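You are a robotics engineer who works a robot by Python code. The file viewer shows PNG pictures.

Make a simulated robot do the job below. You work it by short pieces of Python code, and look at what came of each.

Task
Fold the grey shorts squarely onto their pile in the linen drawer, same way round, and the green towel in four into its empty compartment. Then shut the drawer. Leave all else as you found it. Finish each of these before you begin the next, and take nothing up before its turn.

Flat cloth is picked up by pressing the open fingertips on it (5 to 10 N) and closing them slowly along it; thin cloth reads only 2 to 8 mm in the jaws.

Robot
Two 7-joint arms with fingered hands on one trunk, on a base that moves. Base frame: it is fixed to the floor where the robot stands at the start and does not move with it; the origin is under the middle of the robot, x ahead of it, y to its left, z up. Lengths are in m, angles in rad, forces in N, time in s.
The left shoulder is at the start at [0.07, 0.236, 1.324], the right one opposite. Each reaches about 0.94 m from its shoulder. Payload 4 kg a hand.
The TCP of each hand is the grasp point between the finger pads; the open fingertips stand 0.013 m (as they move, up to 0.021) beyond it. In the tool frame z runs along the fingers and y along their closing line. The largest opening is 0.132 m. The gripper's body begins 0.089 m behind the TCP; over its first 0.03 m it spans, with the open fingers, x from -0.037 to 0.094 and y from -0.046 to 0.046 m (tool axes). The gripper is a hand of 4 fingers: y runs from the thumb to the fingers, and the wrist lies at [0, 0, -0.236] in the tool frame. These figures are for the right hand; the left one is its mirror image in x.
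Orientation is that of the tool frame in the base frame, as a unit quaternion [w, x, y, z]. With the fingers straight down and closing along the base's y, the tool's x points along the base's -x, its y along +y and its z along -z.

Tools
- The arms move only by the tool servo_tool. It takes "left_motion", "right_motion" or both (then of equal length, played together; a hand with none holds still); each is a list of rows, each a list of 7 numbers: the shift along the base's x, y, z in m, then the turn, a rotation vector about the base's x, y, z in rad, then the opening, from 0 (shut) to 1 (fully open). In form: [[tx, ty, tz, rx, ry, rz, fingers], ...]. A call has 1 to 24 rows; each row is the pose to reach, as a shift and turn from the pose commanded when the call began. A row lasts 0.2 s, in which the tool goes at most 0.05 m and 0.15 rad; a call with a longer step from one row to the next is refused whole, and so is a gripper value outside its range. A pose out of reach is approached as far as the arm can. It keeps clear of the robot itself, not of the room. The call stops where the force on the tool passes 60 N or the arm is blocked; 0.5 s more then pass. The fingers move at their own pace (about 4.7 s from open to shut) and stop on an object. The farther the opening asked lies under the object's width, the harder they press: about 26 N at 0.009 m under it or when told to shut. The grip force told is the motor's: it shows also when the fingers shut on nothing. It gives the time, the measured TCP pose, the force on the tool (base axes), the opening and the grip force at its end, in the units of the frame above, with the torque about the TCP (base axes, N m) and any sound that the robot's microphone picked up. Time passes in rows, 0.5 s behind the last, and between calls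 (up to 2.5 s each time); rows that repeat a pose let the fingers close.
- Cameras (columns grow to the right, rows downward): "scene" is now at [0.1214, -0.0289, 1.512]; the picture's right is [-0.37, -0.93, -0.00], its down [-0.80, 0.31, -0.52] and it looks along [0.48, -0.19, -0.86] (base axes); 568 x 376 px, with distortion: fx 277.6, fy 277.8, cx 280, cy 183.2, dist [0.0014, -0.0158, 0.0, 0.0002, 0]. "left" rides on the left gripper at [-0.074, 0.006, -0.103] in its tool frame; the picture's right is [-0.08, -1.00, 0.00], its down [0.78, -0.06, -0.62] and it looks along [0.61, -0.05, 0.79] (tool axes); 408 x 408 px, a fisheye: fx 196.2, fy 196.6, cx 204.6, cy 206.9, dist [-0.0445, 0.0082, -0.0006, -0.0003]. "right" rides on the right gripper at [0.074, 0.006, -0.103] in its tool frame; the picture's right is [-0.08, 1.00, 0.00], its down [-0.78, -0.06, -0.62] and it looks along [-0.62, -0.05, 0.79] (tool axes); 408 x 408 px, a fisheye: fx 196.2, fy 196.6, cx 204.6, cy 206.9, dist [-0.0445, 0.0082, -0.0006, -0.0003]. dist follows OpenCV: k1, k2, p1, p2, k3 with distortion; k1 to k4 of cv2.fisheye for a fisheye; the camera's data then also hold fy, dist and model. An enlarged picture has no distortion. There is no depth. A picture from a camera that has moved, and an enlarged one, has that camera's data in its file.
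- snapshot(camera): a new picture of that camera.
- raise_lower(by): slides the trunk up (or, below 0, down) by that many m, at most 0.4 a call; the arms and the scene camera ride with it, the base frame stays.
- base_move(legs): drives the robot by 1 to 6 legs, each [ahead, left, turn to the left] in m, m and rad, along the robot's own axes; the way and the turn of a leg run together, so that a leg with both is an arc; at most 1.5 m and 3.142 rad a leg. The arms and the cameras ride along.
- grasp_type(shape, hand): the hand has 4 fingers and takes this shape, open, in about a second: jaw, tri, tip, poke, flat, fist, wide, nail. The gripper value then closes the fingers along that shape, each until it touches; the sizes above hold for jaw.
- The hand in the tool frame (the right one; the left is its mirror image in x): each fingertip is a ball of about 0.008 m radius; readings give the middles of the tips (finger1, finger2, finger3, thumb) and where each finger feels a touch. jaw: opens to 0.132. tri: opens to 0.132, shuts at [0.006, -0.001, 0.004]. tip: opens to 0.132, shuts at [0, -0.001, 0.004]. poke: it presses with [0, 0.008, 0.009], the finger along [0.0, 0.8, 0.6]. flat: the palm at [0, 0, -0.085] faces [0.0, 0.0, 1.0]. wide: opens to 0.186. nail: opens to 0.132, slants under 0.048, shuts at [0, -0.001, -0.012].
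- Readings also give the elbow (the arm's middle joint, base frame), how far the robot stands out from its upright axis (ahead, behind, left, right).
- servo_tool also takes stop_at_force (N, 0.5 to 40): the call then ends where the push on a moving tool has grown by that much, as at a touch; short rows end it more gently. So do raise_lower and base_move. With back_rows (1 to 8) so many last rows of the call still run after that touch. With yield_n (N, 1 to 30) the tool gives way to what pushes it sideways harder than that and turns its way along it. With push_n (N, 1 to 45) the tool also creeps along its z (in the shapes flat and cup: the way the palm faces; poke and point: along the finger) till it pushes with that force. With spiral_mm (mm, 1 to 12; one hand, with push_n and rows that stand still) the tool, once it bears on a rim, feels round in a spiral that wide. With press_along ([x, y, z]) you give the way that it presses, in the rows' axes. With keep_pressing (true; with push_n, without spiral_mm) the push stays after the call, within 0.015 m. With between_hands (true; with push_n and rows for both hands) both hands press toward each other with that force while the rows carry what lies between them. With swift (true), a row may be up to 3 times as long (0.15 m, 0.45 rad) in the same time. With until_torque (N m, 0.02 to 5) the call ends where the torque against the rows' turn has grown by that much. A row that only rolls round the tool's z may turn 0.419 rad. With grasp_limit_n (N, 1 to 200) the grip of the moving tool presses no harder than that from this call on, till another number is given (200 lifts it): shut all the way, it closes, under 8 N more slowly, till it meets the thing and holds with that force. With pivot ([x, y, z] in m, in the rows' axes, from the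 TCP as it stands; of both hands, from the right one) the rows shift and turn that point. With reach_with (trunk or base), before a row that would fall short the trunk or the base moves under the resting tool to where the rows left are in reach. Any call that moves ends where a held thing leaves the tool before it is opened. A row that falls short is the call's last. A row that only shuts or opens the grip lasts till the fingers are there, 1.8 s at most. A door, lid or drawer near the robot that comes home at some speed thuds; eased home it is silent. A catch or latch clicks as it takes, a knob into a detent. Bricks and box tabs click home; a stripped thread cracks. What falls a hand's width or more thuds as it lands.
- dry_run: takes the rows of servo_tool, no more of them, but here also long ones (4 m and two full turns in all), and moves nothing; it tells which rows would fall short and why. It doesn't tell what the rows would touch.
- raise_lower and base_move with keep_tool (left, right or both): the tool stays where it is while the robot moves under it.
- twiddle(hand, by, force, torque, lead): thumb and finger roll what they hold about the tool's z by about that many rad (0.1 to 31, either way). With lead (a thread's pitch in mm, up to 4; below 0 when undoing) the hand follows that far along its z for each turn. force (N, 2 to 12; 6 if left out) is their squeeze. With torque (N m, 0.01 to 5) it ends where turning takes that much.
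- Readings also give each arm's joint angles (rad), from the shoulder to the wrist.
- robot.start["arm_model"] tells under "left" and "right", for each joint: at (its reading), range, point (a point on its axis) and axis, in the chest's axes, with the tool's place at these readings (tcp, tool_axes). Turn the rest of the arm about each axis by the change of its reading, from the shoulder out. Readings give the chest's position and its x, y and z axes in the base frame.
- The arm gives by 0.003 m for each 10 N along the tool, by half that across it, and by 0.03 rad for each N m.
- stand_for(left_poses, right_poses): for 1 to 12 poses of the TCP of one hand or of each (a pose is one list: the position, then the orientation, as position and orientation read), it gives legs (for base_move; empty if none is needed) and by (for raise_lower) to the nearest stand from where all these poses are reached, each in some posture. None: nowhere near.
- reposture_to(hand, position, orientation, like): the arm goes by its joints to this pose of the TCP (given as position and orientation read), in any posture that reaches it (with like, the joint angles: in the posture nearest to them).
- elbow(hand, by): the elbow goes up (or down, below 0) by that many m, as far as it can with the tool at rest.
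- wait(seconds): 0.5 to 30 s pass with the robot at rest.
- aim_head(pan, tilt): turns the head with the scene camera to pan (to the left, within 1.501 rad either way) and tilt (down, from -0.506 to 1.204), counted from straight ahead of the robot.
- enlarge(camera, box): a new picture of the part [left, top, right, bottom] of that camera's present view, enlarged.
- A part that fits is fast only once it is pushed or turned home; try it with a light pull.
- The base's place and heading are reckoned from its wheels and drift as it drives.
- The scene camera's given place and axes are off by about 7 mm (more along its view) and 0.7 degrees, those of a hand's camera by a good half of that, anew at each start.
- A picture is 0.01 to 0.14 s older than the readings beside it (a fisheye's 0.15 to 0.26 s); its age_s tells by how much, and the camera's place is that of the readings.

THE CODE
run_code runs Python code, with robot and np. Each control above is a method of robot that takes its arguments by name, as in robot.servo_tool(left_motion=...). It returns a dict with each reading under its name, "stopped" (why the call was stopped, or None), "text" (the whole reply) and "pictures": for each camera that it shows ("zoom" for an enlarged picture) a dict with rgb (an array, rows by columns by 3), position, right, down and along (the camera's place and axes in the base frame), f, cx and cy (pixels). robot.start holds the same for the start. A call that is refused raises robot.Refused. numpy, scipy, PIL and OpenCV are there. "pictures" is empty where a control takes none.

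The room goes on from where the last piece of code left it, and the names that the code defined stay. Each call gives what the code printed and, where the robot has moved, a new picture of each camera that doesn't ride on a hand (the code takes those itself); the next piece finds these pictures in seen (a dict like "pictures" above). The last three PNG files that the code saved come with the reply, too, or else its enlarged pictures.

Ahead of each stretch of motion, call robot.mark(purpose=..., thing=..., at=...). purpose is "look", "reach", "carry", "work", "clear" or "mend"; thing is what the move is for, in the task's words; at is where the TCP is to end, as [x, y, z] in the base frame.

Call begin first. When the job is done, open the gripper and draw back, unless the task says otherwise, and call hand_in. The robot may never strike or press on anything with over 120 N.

Request:
begin()

```text
The code runs in /workdir/runs/start0.
clock: 0.0
left_position: [0.4784, 0.0515, 0.8749]
left_orientation: [-0.005, 0.002, 1.0, 0.001]
left_wrist_force: [0.0, 0.0, 0.0]
left_ft_torque: [0.0, 0.0, 0.0]
left_grip_width: 0.1319
left_finger_force: 0.0
left_shape: jaw
left_fingertips: [[-0.0233, 0.0734, 0.0052], [0.0002, 0.0735, 0.0047], [0.0228, 0.0735, 0.005], [-0.0002, -0.0763, 0.004]]
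left_joint angles: [0.223, -0.056, -0.468, 1.775, 0.129, -2.009, 1.918]
left_elbow: [0.1738, 0.2019, 0.992]
right_position: [0.4235, -0.4, 0.8258]
right_orientation: [-0.003, -0.001, 1.0, 0.0]
right_wrist_force: [0.0, 0.0, 0.0]
right_ft_torque: [0.0, 0.0, 0.0]
right_grip_width: 0.1319
right_finger_force: 0.2
right_shape: jaw
right_fingertips: [[0.0227, 0.0745, 0.0051], [-0.0002, 0.0738, 0.0052], [-0.0229, 0.0742, 0.0046], [0.0003, -0.0748, 0.0046]]
right_joint angles: [0.948, 1.189, -1.368, 1.78, -1.241, -0.293, 0.518]
right_elbow: [0.2021, -0.5459, 1.236]
trunk travel left (down, up): [-0.803, 0.137]
robot x, y, heading: [-0.0026, 0.0001, 0.002]
stands out: [0.58, 0.29, 0.3, 0.62]
chest position: [0.0037, -0.002, 1.3234]
chest axes: [[1.0, 0.0, -0.0028], [0.0, 1.0, 0.0016], [0.0028, -0.0016, 1.0]]
head pan, tilt: [-0.375, 1.026]
at 0 s; pictures: scene
```

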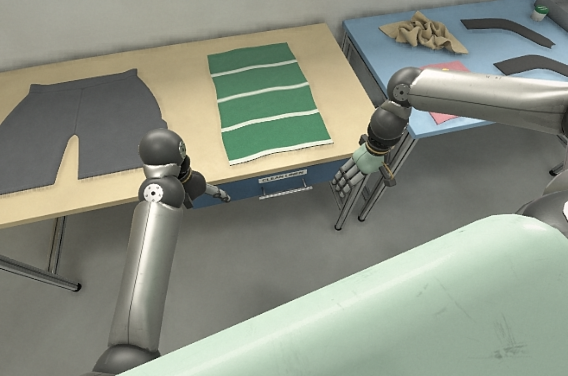

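```python
import numpy as np, cv2, os
from PIL import Image
print(robot.start.keys())
for k,v in robot.start.items():
    if k not in ('pictures','text'): print(k, v)
p=robot.start['pictures']['scene']
print({k:v for k,v in p.items() if k!='rgb'})
def save(pic,name,scale=1):
    im=Image.fromarray(pic['rgb'])
    if scale!=1: im=im.resize((int(im.width*scale),int(im.height*scale)),Image.LANCZOS)
    im.save(name)
r=robot.snapshot(camera='left'); L0=r['pictures']['left']; save(L0,'l.png',2)
r=robot.snapshot(camera='right'); R0=r['pictures']['right']; save(R0,'r.png',2)
save(p,'s.png',2.5)
print({k:v for k,v in L0.items() if k!='rgb'})
```

```text
dict_keys(['stopped', 'text', 'clock', 'left_position', 'left_orientation', 'left_wrist_force', 'left_ft_torque', 'left_grip_width', 'left_finger_force', 'left_shape', 'left_fingertips', 'left_joint angles', 'left_elbow', 'right_position', 'right_orientation', 'right_wrist_force', 'right_ft_torque', 'right_grip_width', 'right_finger_force', 'right_shape', 'right_fingertips', 'right_joint angles', 'right_elbow', 'trunk travel left (down, up)', 'robot x, y, heading', 'stands out', 'chest position', 'chest axes', 'head pan, tilt', 'pictures', 'arm_model'])
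stopped None
clock 0.0
left_position [0.4784, 0.0515, 0.8749]
left_orientation [-0.005, 0.002, 1.0, 0.001]
left_wrist_force [0.0, 0.0, 0.0]
left_ft_torque [0.0, 0.0, 0.0]
left_grip_width 0.1319
left_finger_force 0.0
left_shape jaw
left_fingertips [[-0.0233, 0.0734, 0.0052], [0.0002, 0.0735, 0.0047], [0.0228, 0.0735, 0.005], [-0.0002, -0.0763, 0.004]]
left_joint angles [0.223, -0.056, -0.468, 1.775, 0.129, -2.009, 1.918]
left_elbow [0.1738, 0.2019, 0.992]
right_position [0.4235, -0.4, 0.8258]
right_orientation [-0.003, -0.001, 1.0, 0.0]
right_wrist_force [0.0, 0.0, 0.0]
right_ft_torque [0.0, 0.0, 0.0]
right_grip_width 0.1319
right_finger_force 0.2
right_shape jaw
right_fingertips [[0.0227, 0.0745, 0.0051], [-0.0002, 0.0738, 0.0052], [-0.0229, 0.0742, 0.0046], [0.0003, -0.0748, 0.0046]]
right_joint angles [0.948, 1.189, -1.368, 1.78, -1.241, -0.293, 0.518]
right_elbow [0.2021, -0.5459, 1.236]
trunk travel left (down, up) [-0.803, 0.137]
robot x, y, heading [-0.0026, 0.0001, 0.002]
stands out [0.58, 0.29, 0.3, 0.62]
chest position [0.0037, -0.002, 1.3234]
chest axes [[1.0, 0.0, -0.0028], [0.0, 1.0, 0.0016], [0.0028, -0.0016, 1.0]]
head pan, tilt [-0.375, 1.026]
arm_model {'left': {'at': [0.2227, -0.05498, -0.46792, 1.775, 0.12898, -2.0087, 1.91777], 'range': [[-1.15192, 2.96706], [-0.40143, 2.56563], [-2.56563, 2.56563], [0.03491, 2.51327], [-1.46608, 1.46608], [-2.00713, 2.00713], [-3.00197, 3.00197]], 'point': [[0.0663, 0.1644, 0.0002], [0.0663, 0.2377, 0.0001], [0.0896, 0.2318, -0.1013], [0.171, 0.2039, -0.3309], [0.4078, 0.0791, -0.2425], [0.4747, 0.0546, -0.2096], [0.4744, 0.0546, -0.2646]], 'axis': [[0.0, -1.0, 0.0016], [0.9747, 0.0004, 0.2235], [-0.2232, 0.0566, 0.9731], [-0.4506, -0.8912, -0.0515], [-0.3938, 0.1467, 0.9074], [-0.3438, -0.939, 0.0025], [0.0049, 0.0009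, 1.0]], 'slides': [False, False, False, False, False, False, False], 'tcp': [0.4736, 0.0544, -0.4459], 'tool_axes': [[-1.0, 0.0041, 0.0049], [0.0041, 1.0, -0.0009], [-0.0049, -0.0009, -1.0]]}, 'right': {'at': [0.94736, 1.18822, -1.36904, 1.78093, -1.24023, -0.29322, 0.51906], 'range': [[-1.15192, 2.96706], [-0.40143, 2.56563], [-2.56563, 2.56563], [0.03491, 2.51327], [-1.46608, 1.46608], [-2.00713, 2.00713], [-3.00197, 3.00197]], 'point': [[0.0663, -0.1601, 0.0007], [0.0663, -0.2333, 0.0008], [0.098, -0.3301, -0.0216], [0.1987, -0.5442, -0.0855], [0.4304, -0.416, -0.1823], [0.4191, -0.3966, -0.2575], [0.419, -0.3967, -0.3125]], 'axis': [[0.0, -1.0, 0.0016], [-0.5815, -0.0013, -0.8135], [0.3038, -0.928, -0.2156], [0.4185, -0.0733, 0.9052], [0.4756, -0.8314, -0.2872], [0.8677, 0.4971, -0.0023], [-0.0011, -0.0027, -1.0]], 'slides': [False, False, False, False, False, False, False], 'tcp': [0.4188, -0.3972, -0.4938], 'tool_axes': [[-1.0, -0.0012, 0.0011], [-0.0012, 1.0, -0.0027], [-0.0011, -0.0027, -1.0]]}}
{'position': array([ 0.1214, -0.0289,  1.512 ]), 'right': array([-3.658e-01, -9.307e-01, -5.000e-04]), 'down': array([-0.7974,  0.3136, -0.5156]), 'along': array([ 0.48  , -0.1882, -0.8568]), 'f': 277.6, 'cx': 280.0, 'cy': 183.2, 'fy': 277.8, 'dist': array([ 0.0014, -0.0158,  0.    ,  0.0002,  0.    ]), 'model': 'radial', 'age_s': 0.021}
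{'position': array([0.5538, 0.0572, 0.9773]), 'right': array([ 0.0729, -0.9973, -0.0024]), 'down': array([-0.7793, -0.0585,  0.6241]), 'along': array([-0.6226, -0.0436, -0.7814]), 'f': 196.2, 'cx': 204.6, 'cy': 206.9, 'fy': 196.6, 'dist': array([-0.0445,  0.0082, -0.0006, -0.0003]), 'model': 'fisheye', 'age_s': 0.24}
at 0 s; pictures: l.png, r.png, s.png
```

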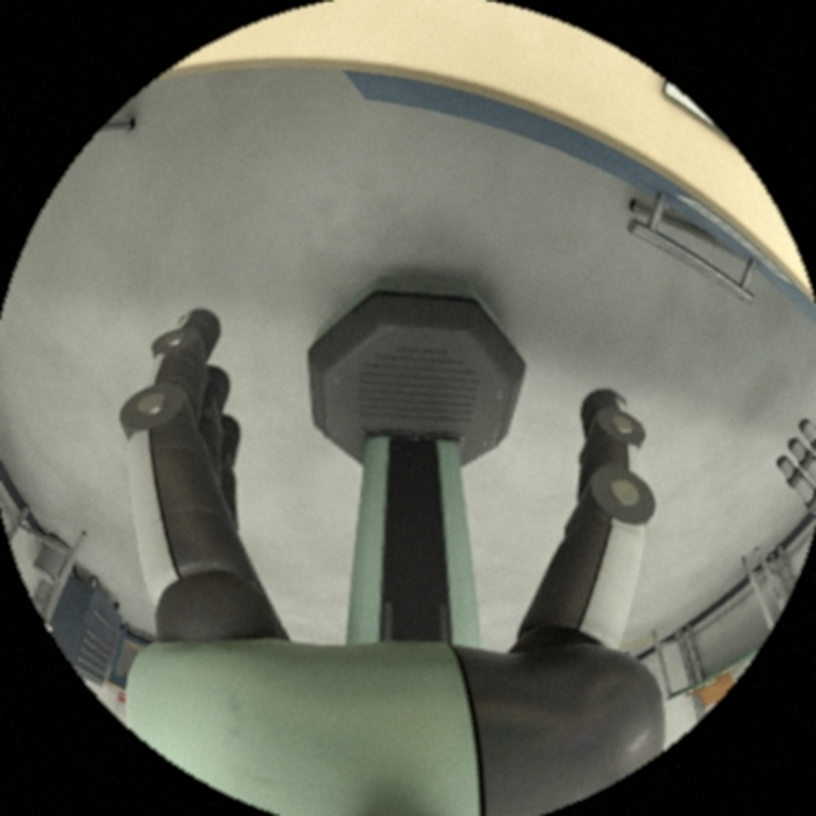

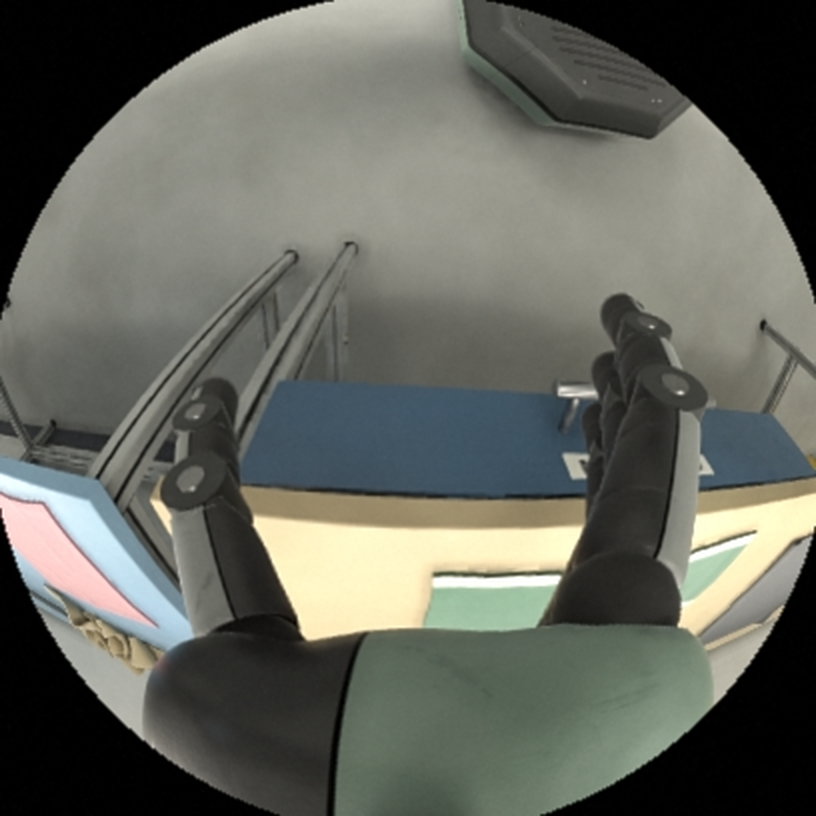

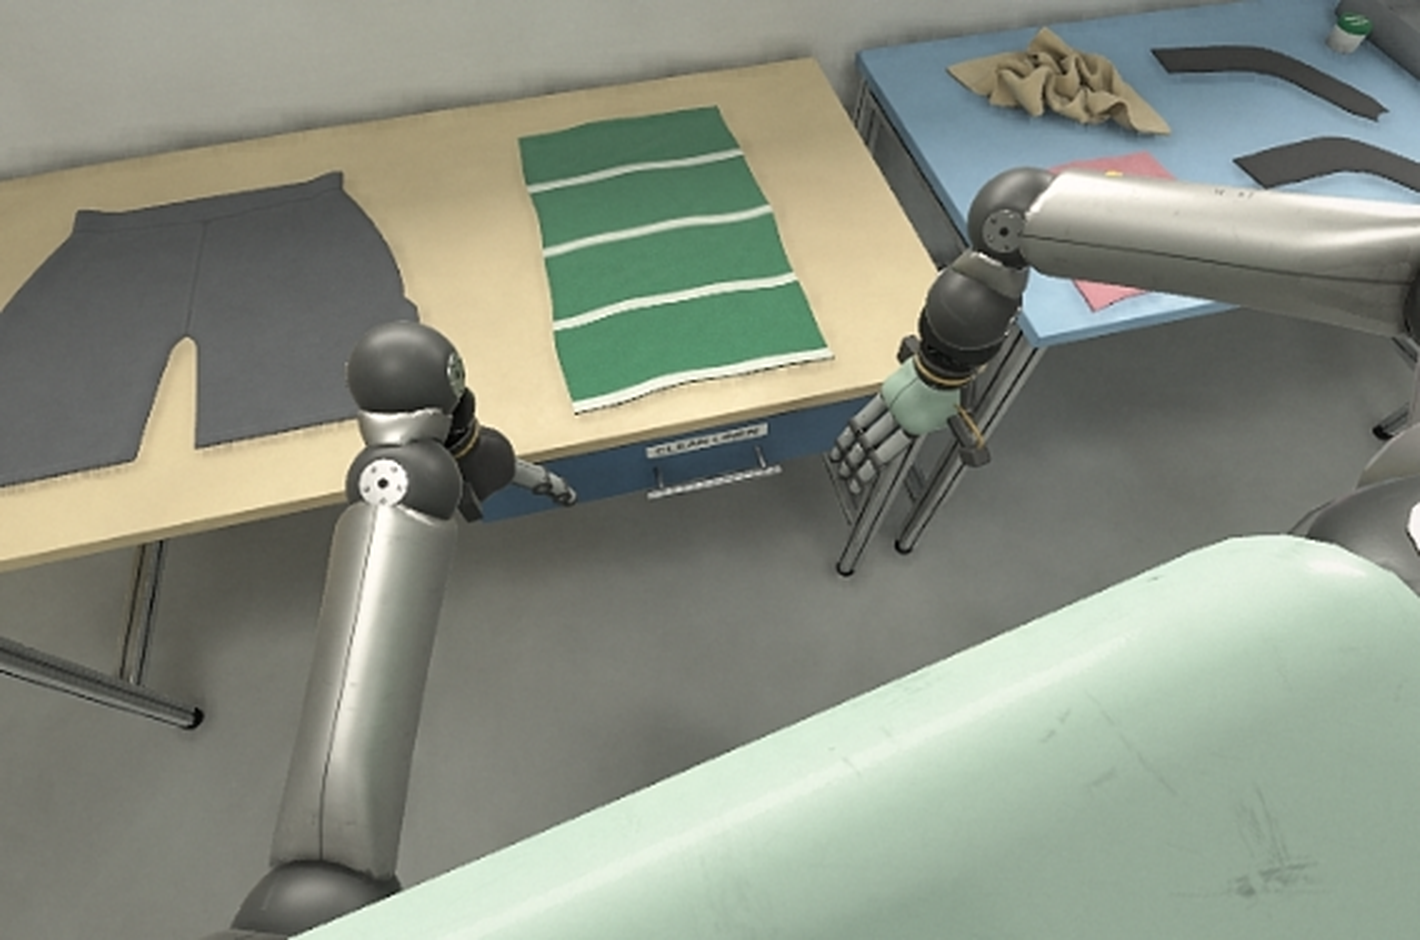

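```python
from scipy.spatial.transform import Rotation as Rot
def ray(pic,u,v):
    fx=pic['f']; fy=pic.get('fy',fx); K=np.array([[fx,0,pic['cx']],[0,fy,pic['cy']],[0,0,1.]])
    pts=np.array([[[u,v]]],float)
    m=pic.get('model')
    if m=='fisheye':
        xd=(u-pic['cx'])/fx; yd=(v-pic['cy'])/fy; td=np.hypot(xd,yd); k=pic['dist']; t=td
        for _ in range(30):
            f=t*(1+k[0]*t**2+k[1]*t**4+k[2]*t**6+k[3]*t**8)-td
            df=1+3*k[0]*t**2+5*k[1]*t**4+7*k[2]*t**6+9*k[3]*t**8
            t-=f/df
        s=np.sin(t)/max(td,1e-9); c=np.array([xd*s,yd*s,np.cos(t)])
    elif m=='radial' and pic.get('dist') is not None:
        n=cv2.undistortPoints(pts,K,np.array(pic['dist'],float))[0,0]; c=np.array([n[0],n[1],1])
    else:
        c=np.array([(u-pic['cx'])/fx,(v-pic['cy'])/fy,1])
    d=c[0]*np.array(pic['right'])+c[1]*np.array(pic['down'])+c[2]*np.array(pic['along'])
    return np.array(pic['position'],float), d/np.linalg.norm(d)
def onz(pic,u,v,z):
    o,d=ray(pic,u,v); return o+d*(z-o[2])/d[2]
def proj(pic,P):
    P=np.atleast_2d(np.array(P,float))-np.array(pic['position'])
    c=np.stack([P@np.array(pic['right']),P@np.array(pic['down']),P@np.array(pic['along'])],1)
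    fx=pic['f']; fy=pic.get('fy',fx); m=pic.get('model')
    if m=='fisheye':
        r=np.hypot(c[:,0],c[:,1]); t=np.arctan2(r,c[:,2]); k=pic['dist']
        td=t*(1+k[0]*t**2+k[1]*t**4+k[2]*t**6+k[3]*t**8); td[t>1.6]=10
        x=c[:,0]/np.maximum(r,1e-9)*td; y=c[:,1]/np.maximum(r,1e-9)*td
    else:
        x=c[:,0]/c[:,2]; y=c[:,1]/c[:,2]
        if m=='radial' and pic.get('dist') is not None:
            k1,k2,p1,p2,k3=pic['dist']; r2=x*x+y*y; g=1+k1*r2+k2*r2**2+k3*r2**3
            bad=(r2>3)|(c[:,2]<=0)
            x,y=x*g+2*p1*x*y+p2*(r2+2*x*x), y*g+p1*(r2+2*y*y)+2*p2*x*y
            x[bad]=100
    return np.stack([x*fx+pic['cx'],y*fy+pic['cy']],1)
def tri(obs):
    A=np.zeros((3,3)); b=np.zeros(3); rs=[]
    for pic,u,v in obs:
        o,d=ray(pic,u,v); M=np.eye(3)-np.outer(d,d); A+=M; b+=M@o; rs.append((M,o))
    P=np.linalg.solve(A,b); return P,[round(float(np.linalg.norm(M@(P-o))),4) for M,o in rs]
S0=robot.start['pictures']['scene']
Z1=robot.enlarge(camera='scene',box=[200,120,350,220])['pictures']['zoom']; save(Z1,'z1.png')
print({k:v for k,v in Z1.items() if k!='rgb'},Z1['rgb'].shape)
Z2=robot.enlarge(camera='right',box=[200,160,400,320])['pictures']['zoom']; save(Z2,'z2.png')
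Z3=robot.enlarge(camera='left',box=[280,30,400,170])['pictures']['zoom']; save(Z3,'z3.png')
print(Z2['rgb'].shape,Z3['rgb'].shape)
```

```text
{'position': array([ 0.1214, -0.0289,  1.512 ]), 'right': array([-3.658e-01, -9.307e-01, -5.000e-04]), 'down': array([-0.7974,  0.3136, -0.5156]), 'along': array([ 0.48  , -0.1882, -0.8568]), 'f': 1046.2, 'cx': 302.8, 'cy': 237.9, 'age_s': 0.021} (377, 568, 3)
(408, 408, 3) (408, 408, 3)
at 0 s; pictures: z1.png, z2.png, z3.png
```

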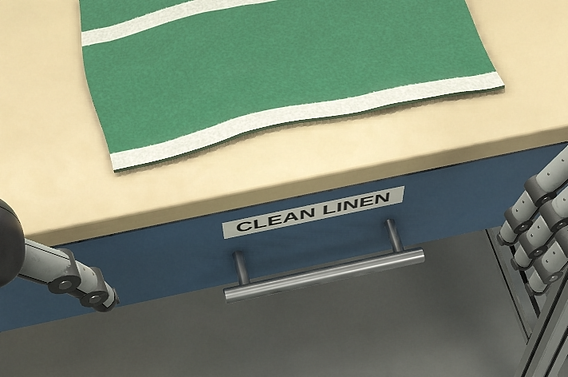

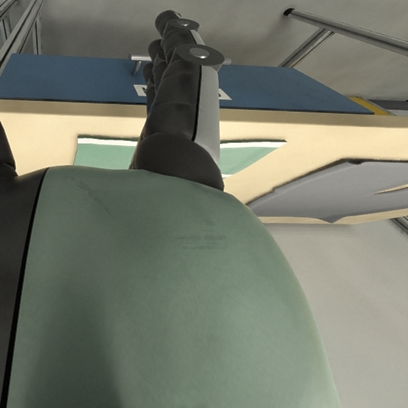

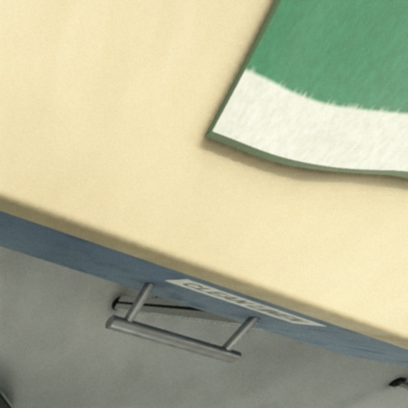

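```python
np.set_printoptions(precision=4,suppress=True,linewidth=160)
print('towel NL', tri([(Z1,114,170),(Z3,208,135),(Z2,287,141)]))
print('towel NL', tri([(Z1,114,170),(Z3,208,135)]))
print('towel NR', tri([(Z1,504,87),(Z2,78,137)]))
print('handle L', tri([(Z1,226,295),(Z3,109,322)]))
print('handle R', tri([(Z1,423,256),(Z3,240,358),(Z2,131,58)]))
print('post L', tri([(Z1,238,255),(Z3,150,286)]))
print('post R', tri([(Z1,390,223),(Z3,254,320)]))
print('label TL', tri([(Z1,222,223),(Z3,187,279)]))
print('label BR', tri([(Z1,402,203),(Z3,300,324)]))
print('drawer BR', tri([(S0,333,182.5),(R0,140,190)]))
print('drawer BL', tri([(S0,193,208.5),(R0,387.5,206.5),(L0,183,49.5)]))
```

```text
towel NL (array([ 0.6256, -0.0625,  0.8027]), [0.0088, 0.0072, 0.0021])
towel NL (array([ 0.6225, -0.0601,  0.8101]), [0.0076, 0.0076])
towel NR (array([ 0.5953, -0.3992,  0.8   ]), [0.0047, 0.0047])
handle L (array([ 0.536 , -0.1169,  0.7095]), [0.007, 0.007])
handle R (array([ 0.511 , -0.2965,  0.7059]), [0.005, 0.0053, 0.001])
post L (array([ 0.5695, -0.1409,  0.7097]), [0.0065, 0.0065])
post R (array([ 0.551 , -0.2805,  0.7053]), [0.0081, 0.0081])
label TL (array([ 0.5743, -0.1316,  0.7604]), [0.0069, 0.0069])
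label BR (array([ 0.551 , -0.2903,  0.736 ]), [0.0063, 0.0063])
drawer BR (array([ 0.5828, -0.5052,  0.5471]), [0.0592, 0.0592])
drawer BL (array([0.6049, 0.0948, 0.6561]), [0.0095, 0.0056, 0.0044])
at 0 s; pictures: none, as the robot has not moved
```

```python
def ortho(pic,z,x0,x1,y0,y1,res=0.001,grid=0.1,name=None):
    xs=np.arange(x1,x0,-res); ys=np.arange(y1,y0,-res)
    X,Y=np.meshgrid(xs,ys,indexing='ij')
    uv=proj(pic,np.stack([X.ravel(),Y.ravel(),np.full(X.size,z)],1)).astype(np.float32)
    im=cv2.remap(pic['rgb'],uv[:,0].reshape(X.shape),uv[:,1].reshape(X.shape),cv2.INTER_CUBIC)
    im=np.ascontiguousarray(im)
    if grid:
        ov=im.copy()
        for gx in np.arange(np.ceil(x0/grid)*grid,x1,grid):
            r=int(round((x1-gx)/res)); cv2.line(ov,(0,r),(im.shape[1],r),(255,0,0),1); cv2.putText(im,'%.2f'%gx,(2,r-2),0,0.45,(255,0,0),1);cv2.putText(ov,'%.2f'%gx,(2,r-2),0,0.45,(255,0,0),1)
        for gy in np.arange(np.ceil(y0/grid)*grid,y1,grid):
            c=int(round((y1-gy)/res)); cv2.line(ov,(c,0),(c,im.shape[0]),(255,0,0),1); cv2.putText(im,'%.2f'%gy,(c+2,12),0,0.45,(255,0,0),1);cv2.putText(ov,'%.2f'%gy,(c+2,12),0,0.45,(255,0,0),1)
        im=cv2.addWeighted(ov,0.35,im,0.65,0)
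    if name: Image.fromarray(im).save(name)
    return im
robot.mark(purpose='look',thing='grey shorts',at=[0.4784,0.0515,0.8749])
r=robot.aim_head(pan=0.2,tilt=0.85)
S1=robot.snapshot(camera='scene')['pictures']['scene']
save(S1,'s.png',2.5)
ortho(S1,0.80,0.4,1.4,-0.7,1.0,res=0.00125,name='o.png')
print({k:v for k,v in S1.items() if k!='rgb'})
```

```text
{'position': array([0.1361, 0.0142, 1.5257]), 'right': array([ 0.1993, -0.9799, -0.0022]), 'down': array([-0.7383, -0.1487, -0.6579]), 'along': array([ 0.6443,  0.1327, -0.7531]), 'f': 277.6, 'cx': 280.0, 'cy': 183.2, 'fy': 277.8, 'dist': array([ 0.0014, -0.0158,  0.    ,  0.0002,  0.    ]), 'model': 'radial', 'age_s': 0.037}
at 1 s; pictures: scene, s.png, o.png
```

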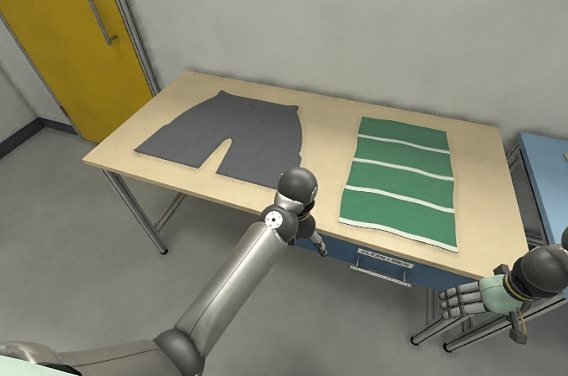

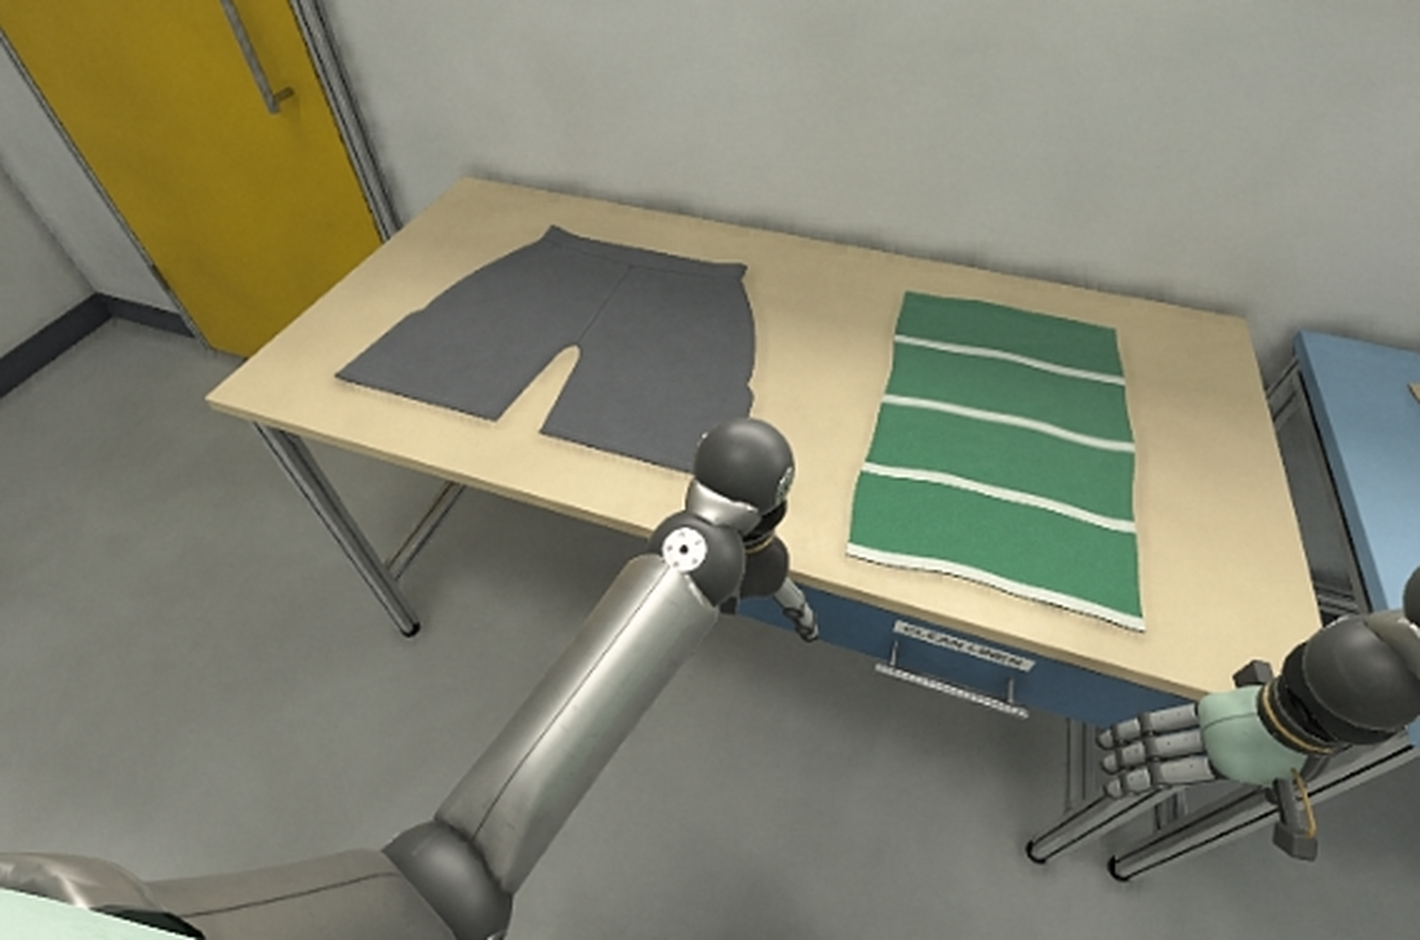

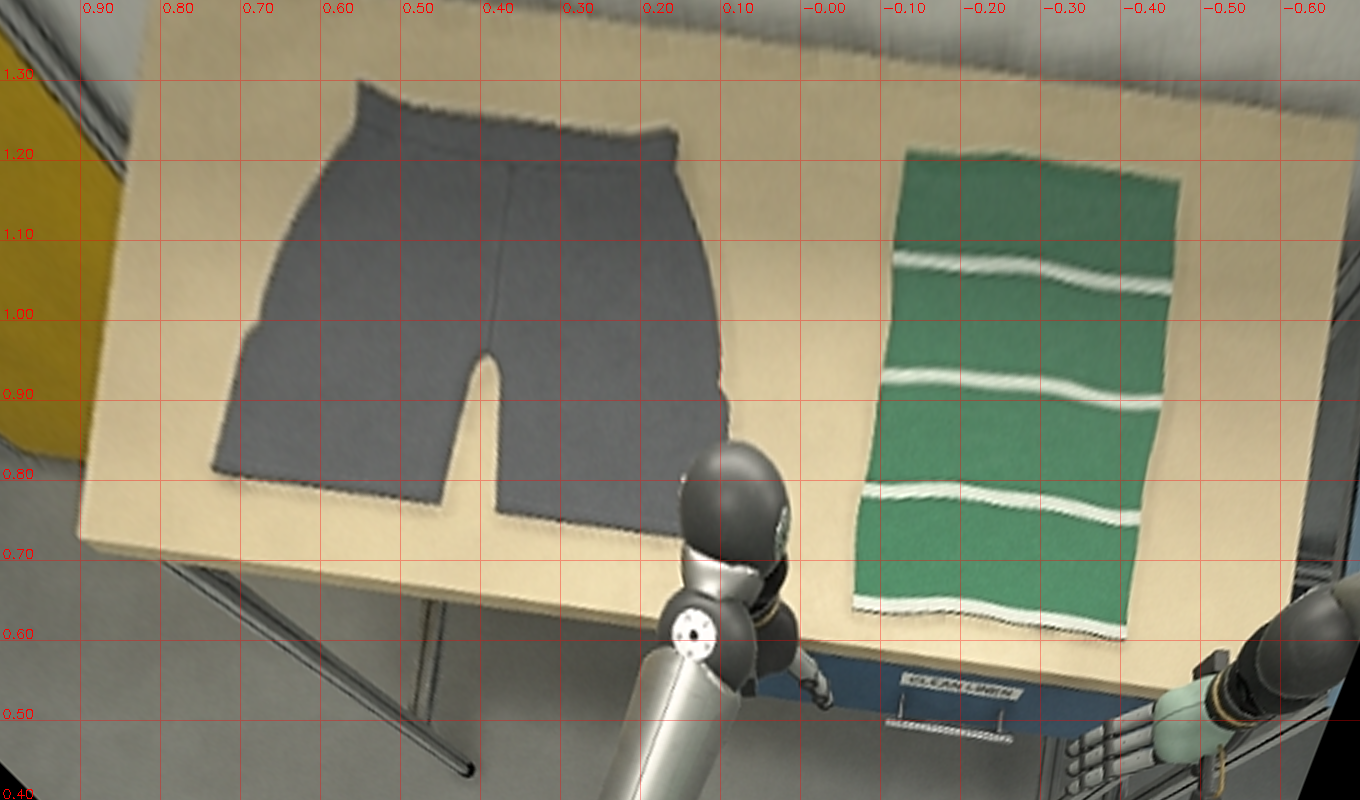

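```python
print(tri([(L0,470/2,297/2),(R0,555/2,120/2)]))
print(tri([(L0,378/2,292/2),(R0,652/2,137/2)]))
print(tri([(L0,525/2,365/2),(R0,470/2,47/2)]))
for z in (0.15,0.2,0.25,0.3):
    print(z,onz(L0,366/2,438/2,z),onz(L0,461/2,441/2,z))
for (u,v) in [(366,438),(348,640),(461,441),(480,640)]:
    o,d=ray(L0,u/2,v/2); print(u,v,d,d[1]/d[0])
ZB=robot.enlarge(camera='left',box=[130,130,290,330])['pictures']['zoom']; save(ZB,'z1.png',2)
ZS=robot.enlarge(camera='scene',box=[120,70,320,200])['pictures']['zoom']; save(ZS,'z2.png',2)
ZH=robot.enlarge(camera='scene',box=[300,230,500,350])['pictures']['zoom']; save(ZH,'z3.png',2)
```

```text
(array([ 0.2509, -0.1029,  0.1563]), [0.0078, 0.0078])
(array([0.255 , 0.1023, 0.1924]), [0.0027, 0.0027])
(array([ 0.1027, -0.2626,  0.1787]), [0.0108, 0.0108])
0.15 [-0.2027  0.1277  0.15  ] [-0.194 -0.145  0.15 ]
0.2 [-0.157   0.1234  0.2   ] [-0.1488 -0.1328  0.2   ]
0.25 [-0.1112  0.1191  0.25  ] [-0.1036 -0.1206  0.25  ]
0.3 [-0.0655  0.1149  0.3   ] [-0.0584 -0.1084  0.3   ]
366 438 [-0.6735  0.0627 -0.7365] -0.09314258342207134
348 640 [-0.9507  0.0805 -0.2995] -0.08466444182645738
461 441 [-0.6598 -0.1784 -0.7299] 0.27043274445956894
480 640 [-0.9243 -0.2393 -0.2974] 0.2589213611315306
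at 1 s; pictures: z1.png, z2.png, z3.png
```

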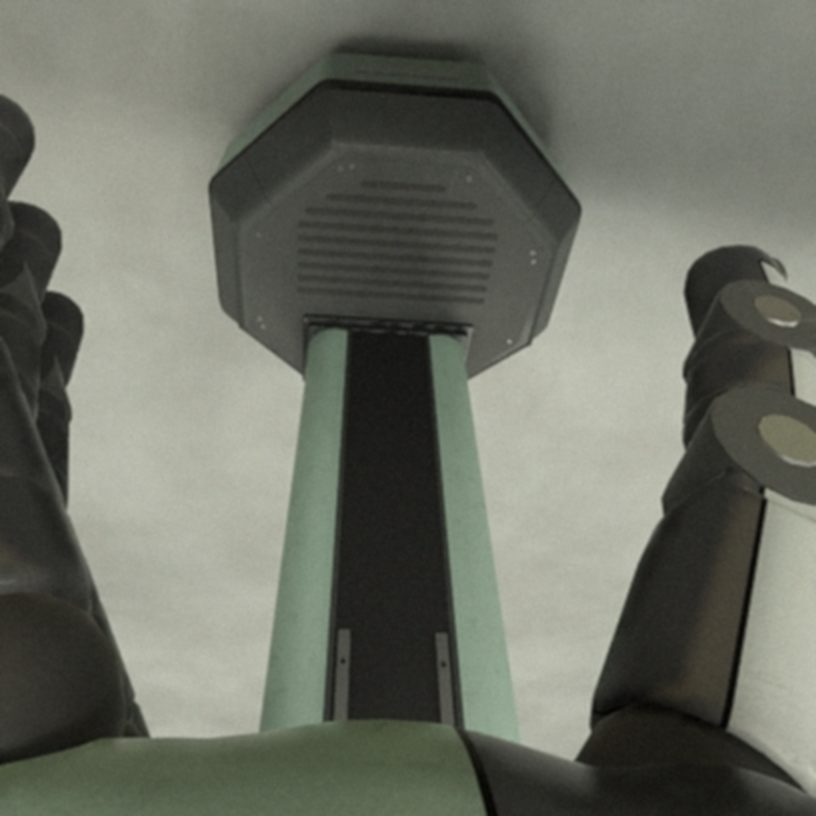

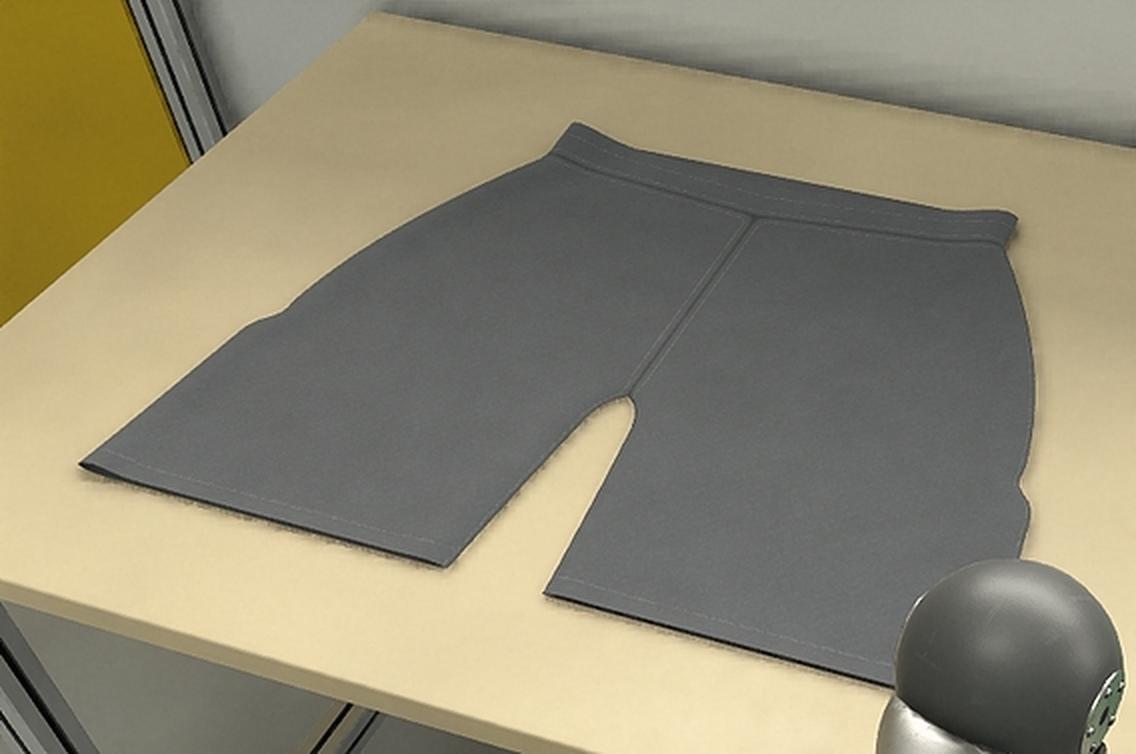

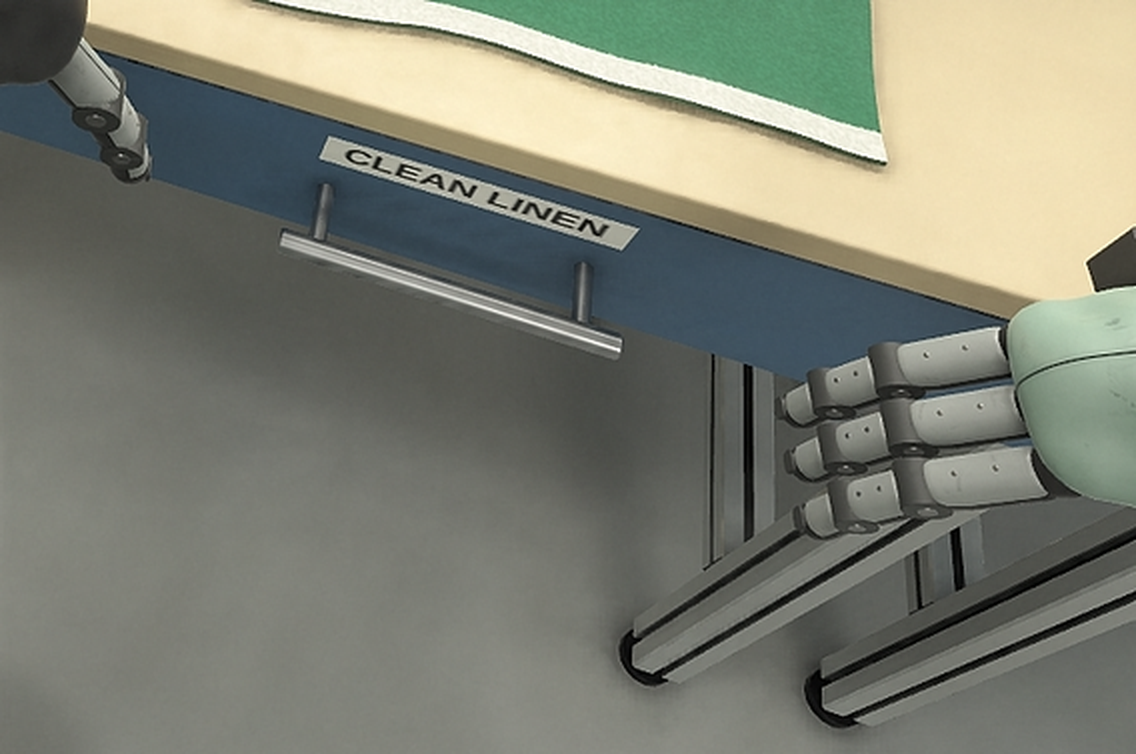

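```python
from scipy.optimize import least_squares
from scipy.spatial.transform import Slerp
AM=robot.start['arm_model']
def q2R(q): return Rot.from_quat([q[1],q[2],q[3],q[0]])
def R2q(R): x,y,z,w=R.as_quat(); return [float(w),float(x),float(y),float(z)]
def rodr(a,t):
    K=np.array([[0,-a[2],a[1]],[a[2],0,-a[0]],[-a[1],a[0],0]]); return np.eye(3)+np.sin(t)*K+(1-np.cos(t))*K@K
def fk(h,q):
    m=AM[h]; R=np.eye(3); t=np.zeros(3); pts=[]
    for i in range(7):
        a=np.array(m['axis'][i]); a=a/np.linalg.norm(a); p=np.array(m['point'][i])
        pts.append(R@p+t)
        Ri=rodr(a,q[i]-m['at'][i]); t=t+R@(p-Ri@p); R=R@Ri
    return R@np.array(m['tcp'])+t, R@np.array(m['tool_axes']).T, np.array(pts)
for h in ('left','right'):
    p,R,pts=fk(h,AM[h]['at']); print(p,np.linalg.norm(pts[3]-pts[1]),np.linalg.norm(pts[5]-pts[3]),np.linalg.norm(pts[5]-p))
    print(fk(h,[0,0,0,0,0,0,0]))
ST=dict(robot.start)
def upd(r):
    global ST
    for k,v in r.items():
        if k!='pictures': ST[k]=v
    return r
print(r.keys())
print(r['text'])
```

```text
[ 0.4736  0.0544 -0.4459] 0.3488058629094414 0.3594966898317702 0.23630264492806677
(array([ 0.0688,  0.236 , -0.9422]), array([[ 0.0002,  1.    ,  0.0026],
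       [ 1.    , -0.0002, -0.0018],
       [-0.0018,  0.0026, -1.    ]]), array([[ 0.0663,  0.1644,  0.0002],
       [ 0.0663,  0.2377,  0.0001],
       [ 0.0666,  0.2375, -0.1041],
       [ 0.0987,  0.2371, -0.3472],
       [ 0.0681,  0.2367, -0.6274],
       [ 0.0682,  0.2364, -0.7059],
       [ 0.0683,  0.2364, -0.7609]]))
[ 0.4188 -0.3972 -0.4938] 0.34876390294868537 0.3161422464650999 0.2363009521775145
(array([ 0.069 , -0.2347, -0.9415]), array([[-0.    ,  1.    ,  0.003 ],
       [ 1.    ,  0.    , -0.0016],
       [-0.0016,  0.003 , -1.    ]]), array([[ 0.0663, -0.1601,  0.0007],
       [ 0.0663, -0.2333,  0.0008],
       [ 0.0667, -0.2335, -0.1035],
       [ 0.0988, -0.2339, -0.3465],
       [ 0.0681, -0.2342, -0.6267],
       [ 0.0683, -0.2344, -0.7052],
       [ 0.0685, -0.2344, -0.7602]]))
dict_keys(['stopped', 'text', 'clock', 'left_position', 'left_orientation', 'left_wrist_force', 'left_ft_torque', 'left_grip_width', 'left_finger_force', 'left_shape', 'left_fingertips', 'left_joint angles', 'left_elbow', 'right_position', 'right_orientation', 'right_wrist_force', 'right_ft_torque', 'right_grip_width', 'right_finger_force', 'right_shape', 'right_fingertips', 'right_joint angles', 'right_elbow', 'trunk travel left (down, up)', 'robot x, y, heading', 'stands out', 'chest position', 'chest axes', 'head pan, tilt', 'pictures'])
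clock: 1.4
left_position: [0.4784, 0.051, 0.8752]
left_orientation: [-0.006, 0.002, 1.0, 0.002]
left_wrist_force: [0.0, 0.2, 0.1]
left_ft_torque: [-0.03, 0.01, 0.0]
left_grip_width: 0.1319
left_finger_force: 0.0
left_shape: jaw
left_fingertips: [[-0.0233, 0.0734, 0.0052], [0.0002, 0.0735, 0.0047], [0.0228, 0.0735, 0.005], [-0.0002, -0.0763, 0.004]]
left_joint angles: [0.225, -0.056, -0.469, 1.773, 0.129, -2.011, 1.92]
left_elbow: [0.1741, 0.2021, 0.9931]
right_position: [0.4234, -0.4004, 0.8257]
right_orientation: [-0.003, -0.001, 1.0, 0.001]
right_wrist_force: [0.1, 0.1, 0.0]
right_ft_torque: [-0.02, 0.03, -0.01]
right_grip_width: 0.1319
right_finger_force: 0.0
right_shape: jaw
right_fingertips: [[0.0227, 0.0745, 0.0051], [-0.0002, 0.0738, 0.0052], [-0.0229, 0.0742, 0.0046], [0.0003, -0.0748, 0.0046]]
right_joint angles: [0.948, 1.189, -1.368, 1.778, -1.239, -0.291, 0.517]
right_elbow: [0.202, -0.5461, 1.2369]
trunk travel left (down, up): [-0.803, 0.137]
robot x, y, heading: [-0.0026, 0.0001, 0.002]
stands out: [0.58, 0.29, 0.3, 0.62]
chest position: [0.0037, -0.002, 1.3234]
chest axes: [[1.0, 0.0, -0.0028], [0.0, 1.0, 0.0016], [0.0028, -0.0016, 1.0]]
head pan, tilt: [0.201, 0.85]
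at 1 s; pictures: none, as the robot has not moved
```

```python
PSI=np.radians(-8.0)
U=np.array([np.cos(PSI),np.sin(PSI),0]); V=np.array([-np.sin(PSI),np.cos(PSI),0]); Zv=np.array([0,0,1.])
O=np.array([0.562,-0.212,0.])   # table edge above the handle's middle
def T2B(u,v,z): return O+u*U+v*V+z*Zv
def B2T(P): d=np.array(P)-O; return np.array([d@U,d@V,d[2]])
def toolR(yaw,lean=0.,leandir=0.):
    """fingers down; tool y (thumb->fingers) points at angle yaw in the table frame; z leans by 'lean' toward table-frame azimuth leandir (deg)"""
    a=np.radians(yaw)+PSI; y=np.array([np.cos(a),np.sin(a),0]); z=-Zv; x=np.cross(y,z)
    R=Rot.from_matrix(np.stack([x,y,z],1))
    b=np.radians(leandir)+PSI; d=np.array([np.cos(b),np.sin(b),0]); ax=np.cross(z,d)
    return Rot.from_rotvec(ax*np.radians(lean))*R
def cur(h): return np.array(ST[h+'_position']), q2R(ST[h+'_orientation'])
def curopen(h): return min(1.,max(0.,ST[h+'_grip_width']/0.132))
def ik(h,p,R,chest,head,q0=None,tries=6):
    rng=np.array(AM[h]['range']); Rc=Rot.from_euler('z',head)
    pc=Rc.inv().apply(np.array(p)-np.array(chest)); Rt=(Rc.inv()*R).as_matrix()
    mid=rng.mean(1); half=(rng[:,1]-rng[:,0])/2
    def f(q):
        a,B,_=fk(h,q); e=Rot.from_matrix(B@Rt.T).as_rotvec()
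        return np.concatenate([(a-pc)*10,e*2,0.02*((q-mid)/half)**3])
    best=None; rs=np.random.RandomState(0)
    for t in range(tries):
        s=np.array(q0) if (q0 is not None and t==0) else mid+half*rs.uniform(-.6,.6,7)
        s=np.clip(s,rng[:,0]+1e-3,rng[:,1]-1e-3)
        o=least_squares(f,s,bounds=(rng[:,0],rng[:,1]),max_nfev=60)
        if best is None or o.cost<best.cost: best=o
        if q0 is not None and t==0 and np.linalg.norm(o.fun[:6])<0.02: break
    q=best.x; pts=fk(h,q)[2]
    return q,float(np.linalg.norm(best.fun[:6])),float(np.min(np.minimum(q-rng[:,0],rng[:,1]-q))),Rc.apply(pts[3])+chest
from scipy.interpolate import PchipInterpolator, CubicSpline
def path(h,wps,smooth=True):
    """wps: list of (pos,R,open); returns a function s in[0,1] -> pose, and the 'length' in rows at full speed"""
    p0,R0_=cur(h); P=[p0]+[np.array(w[0],float) for w in wps]; Rs=[R0_]+[w[1] for w in wps]; G=[GR[h]]+[w[2] for w in wps]
    d=[max(np.linalg.norm(P[i+1]-P[i])/0.05,(Rs[i+1]*Rs[i].inv()).magnitude()/0.15,1e-3) for i in range(len(wps))]
    s=np.concatenate([[0],np.cumsum(d)]); L=s[-1]; s/=L
    fp=PchipInterpolator(s,np.array(P)) if smooth else (lambda t: np.array([np.interp(t,s,np.array(P)[:,k]) for k in range(3)]))
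    sl=Slerp(s,Rot.concatenate(Rs))
    return (lambda t:(fp(t),sl(min(max(t,0),1)),float(np.interp(t,s,G)))),L
GR={'left':1.0,'right':1.0}
def ease(n,a=0.25):
    t=(np.arange(n)+0.5)/n; w=np.minimum(1,np.minimum(t,1-t)/a*0.75+0.25); c=np.cumsum(w); return c/c[-1]
def torows(h,poses):
    p0,R0_=cur(h)
    return [[*map(float,p-p0),*map(float,(R*R0_.inv()).as_rotvec()),float(np.clip(g,0,1))] for p,R,g in poses]
def okrows(rows,lim=1.0):
    pr=np.zeros(3); Rr=Rot.identity()
    for w in rows:
        R=Rot.from_rotvec(w[3:6])
        if np.linalg.norm(np.array(w[:3])-pr)>0.049*lim or (R*Rr.inv()).magnitude()>0.147*lim: return False
        pr=np.array(w[:3]); Rr=R
    return True
def plan(left=None,right=None,speed=1.0,nmin=2,smooth=True):
    fs={h:path(h,w,smooth) for h,w in (('left',left),('right',right)) if w}
    n=max(nmin,int(np.ceil(max(L for f,L in fs.values())/speed)))
    while True:
        ts=ease(n); poses={h:[f(t) for t in ts] for h,(f,L) in fs.items()}
        if all(okrows(torows(h,p),speed) for h,p in poses.items()): return poses
        n+=1
def brief(r=None):
    r=r or ST
    print('t',r['clock'],'stopped:',r.get('stopped'),'base',r['robot x, y, heading'],'chest z',r['chest position'][2])
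    for h in ('left','right'):
        print(' ',h,'T',B2T(r[h+'_position']),'F',r[h+'_wrist_force'],'w',r[h+'_grip_width'],'gf',r[h+'_finger_force'],'q',r[h+'_joint angles'],'elb',B2T(r[h+'_elbow']).round(2))
    known=('clock','left_','right_','trunk travel','robot x','stands out','chest ','head pan')
    for l in r['text'].split('\n'):
        if not l.startswith(known) or 'touch' in l: print('  >',l)
def run(poses,dry=False,**kw):
    n=len(next(iter(poses.values()))); k=int(np.ceil(n/24)); out=None
    if dry:
        idx=np.unique(np.linspace(0,n-1,min(n,24)).round().astype(int))
        d=robot.dry_run(**{h+'_motion':torows(h,[p[i] for i in idx]) for h,p in poses.items()}); print(n,'rows; dry:',d['text']); return d
    for c in np.array_split(np.arange(n),k):
        out=upd(robot.servo_tool(**{h+'_motion':torows(h,[p[i] for i in c]) for h,p in poses.items()},**kw))
        for h,p in poses.items(): GR[h]=p[c[-1]][2]
        if out['stopped']: break
    return out
upd(r)
print(B2T([0,0,0]), B2T([0.5235,-0.207,0.707]))
for nm,px in dict(footL=(165,251),footR=(414,342),footR2=(447,350)).items(): print(nm,B2T(onz(S1,*px,0.01)))
for nm,px in dict(FL=(82.5,160),BL=(187,71),BR=(499,127)).items(): print(nm,B2T(onz(S1,*px,0.8)))
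Rh=toolR(0,55,0)
for bu,bv in [(-0.527,0.288),(-0.65,0.3),(-0.6,0.42),(-0.68,0.4)]:
    q=None
    for uu in (-0.1,-0.04,-0.25,-0.45,-0.5):
        q,e,m,el=ik('right',T2B(uu,0,0.707),Rh,T2B(bu,bv,1.323),PSI,q)
        print(bu,bv,uu,q.round(2),round(e,3),round(m,2),B2T(el).round(2))
```

```text
[-0.586   0.1317  0.    ] [-0.0388 -0.0004  0.707 ]
footL [0.0576 1.0793 0.01  ]
footR [ 0.047  -0.3431  0.01  ]
footR2 [ 0.0625 -0.4945  0.01  ]
FL [0.0061 1.1186 0.8   ]
BL [0.7327 1.1171 0.8   ]
BR [ 0.7492 -0.3915  0.8   ]
-0.527 0.288 -0.1 [-0.15  0.82 -1.02  1.66  0.7  -0.38  0.81] 0.0 0.77 [-0.48 -0.18  1.07]
-0.527 0.288 -0.04 [-0.03  0.78 -0.99  1.58  0.56 -0.41  0.86] 0.0 0.9 [-0.45 -0.17  1.06]
-0.527 0.288 -0.25 [-0.5   0.83 -1.02  1.75  0.95 -0.18  0.69] 0.0 0.52 [-0.57 -0.18  1.09]
-0.527 0.288 -0.45 [-0.88  0.69 -0.96  1.57  1.14  0.21  0.71] 0.0 0.27 [-0.67 -0.15  1.13]
-0.527 0.288 -0.5 [-0.97  0.61 -0.92  1.47  1.16  0.33  0.75] 0.0 0.18 [-0.69 -0.13  1.14]
-0.65 0.3 -0.1 [ 0.07  0.72 -0.91  1.45  0.4  -0.39  0.9 ] 0.0 1.06 [-0.54 -0.14  1.05]
-0.65 0.3 -0.04 [ 0.17  0.62 -0.83  1.3   0.27 -0.35  0.88] 0.0 1.02 [-0.51 -0.12  1.04]
-0.65 0.3 -0.25 [-0.21  0.86 -1.04  1.69  0.74 -0.35  0.82] 0.0 0.72 [-0.62 -0.18  1.08]
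-0.65 0.3 -0.45 [-0.65  0.82 -1.01  1.71  1.04 -0.04  0.7 ] 0.0 0.42 [-0.73 -0.17  1.11]
-0.65 0.3 -0.5 [-0.75  0.79 -1.    1.67  1.09  0.05  0.71] 0.0 0.38 [-0.75 -0.16  1.12]
-0.6 0.42 -0.1 [-0.    0.97 -0.97  1.43  0.43 -0.21  1.12] 0.0 1.04 [-0.52 -0.08  1.11]
-0.6 0.42 -0.04 [ 0.08  0.86 -0.84  1.31  0.26 -0.18  1.06] 0.0 1.21 [-0.49 -0.06  1.08]
-0.6 0.42 -0.25 [-0.26  1.09 -1.12  1.6   0.81 -0.18  1.09] 0.0 0.66 [-0.57 -0.11  1.14]
-0.6 0.42 -0.45 [-0.73  0.98 -1.02  1.52  1.13  0.09  1.03] 0.0 0.34 [-0.66 -0.09  1.15]
-0.6 0.42 -0.5 [-0.84  0.91 -0.96  1.45  1.16  0.19  1.04] 0.0 0.3 [-0.69 -0.07  1.16]
-0.68 0.4 -0.1 [ 0.11  0.8  -0.8   1.29  0.22 -0.2   1.01] 0.0 1.2 [-0.56 -0.07  1.07]
-0.68 0.4 -0.04 [ 0.22  0.66 -0.68  1.09  0.07 -0.15  0.9 ] 0.0 1.06 [-0.53 -0.03  1.05]
-0.68 0.4 -0.25 [-0.11  1.02 -1.07  1.56  0.63 -0.25  1.09] 0.0 0.84 [-0.62 -0.12  1.12]
-0.68 0.4 -0.45 [-0.55  1.03 -1.08  1.62  1.03 -0.06  0.99] 0.0 0.44 [-0.71 -0.12  1.14]
-0.68 0.4 -0.5 [-0.67  0.99 -1.05  1.59  1.09  0.02  0.98] 0.0 0.37 [-0.73 -0.11  1.15]
at 1 s; pictures: none, as the robot has not moved
```

```python
def leg_to(u,v,head=None):
    head=PSI if head is None else head
    x,y,th=ST['robot x, y, heading']; d=T2B(u,v,0)[:2]-np.array([x,y]); dt=head-th
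    c,s=np.cos(th),np.sin(th); dl=np.array([c*d[0]+s*d[1],-s*d[0]+c*d[1]])
    if abs(dt)>1e-4:
        Vm=np.array([[np.sin(dt),-(1-np.cos(dt))],[1-np.cos(dt),np.sin(dt)]])/dt; dl=np.linalg.solve(Vm,dl)
    return [float(dl[0]),float(dl[1]),float(dt)]
robot.mark(purpose='reach',thing='linen drawer',at=list(T2B(-0.04,0,0.707)))
r=upd(robot.base_move(legs=[leg_to(-0.64,0.36)])); brief(r)
Rh=toolR(0,58,0)
P=plan(right=[(T2B(-0.115,0.0,0.752),Rh,0.42)])
d=run(P,dry=True)
```

```text
t 3.7 stopped: None base [-0.0218, 0.2306, -0.146] chest z 1.3235
  left T [-0.1594  0.4096  0.8746] F [0.0, -0.1, -0.1] w 0.1319 gf 0.0 q [0.223, -0.054, -0.469, 1.773, 0.129, -2.011, 1.918] elb [-0.46  0.56  0.99]
  right T [-0.2147 -0.042   0.8259] F [0.1, -0.1, -0.2] w 0.1319 gf 0.1 q [0.948, 1.187, -1.368, 1.778, -1.241, -0.291, 0.517] elb [-0.44 -0.19  1.24]
16 rows; dry: every row is in reach
right fingertips at the last pose, as now bent (base frame): [[0.493, -0.178, 0.813], [0.49, -0.201, 0.813], [0.487, -0.224, 0.813], [0.411, -0.19, 0.687]]
at 4 s; pictures: scene
```

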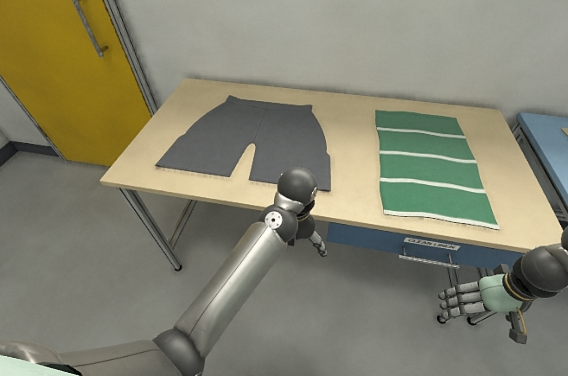

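```python
S2=seen['scene']
ZS2=robot.enlarge(camera='scene',box=[145,80,345,205])['pictures']['zoom']
ZT2=robot.enlarge(camera='scene',box=[340,100,560,280])['pictures']['zoom']
r=run(P); brief(r)
R1=robot.snapshot(camera='right')['pictures']['right']; save(R1,'r.png',2)
ZH1=robot.enlarge(camera='scene',box=[370,220,490,320])['pictures']['zoom']; save(ZH1,'z1.png',2)
print(proj(R1,[T2B(-0.039,0.09,0.707),T2B(-0.039,-0.09,0.707)]))
```

```text
t 8.0 stopped: None base [-0.0218, 0.2305, -0.146] chest z 1.323
  left T [-0.1593  0.4093  0.8748] F [0.1, 0.0, -0.2] w 0.1319 gf 0.1 q [0.225, -0.056, -0.469, 1.773, 0.129, -2.011, 1.918] elb [-0.46  0.56  0.99]
  right T [-0.1161  0.0011  0.7536] F [0.5, 0.4, 0.6] w 0.0555 gf 0.0 q [0.265, 1.025, -1.356, 1.627, 0.625, -0.435, 1.143] elb [-0.51 -0.16  1.12]
  > right joints allow a turn about the tool's z of: [3.142, -4.538]
[[197.9257  65.0967]
 [210.8155 215.3051]]
at 8 s; pictures: scene, r.png, z1.png
```

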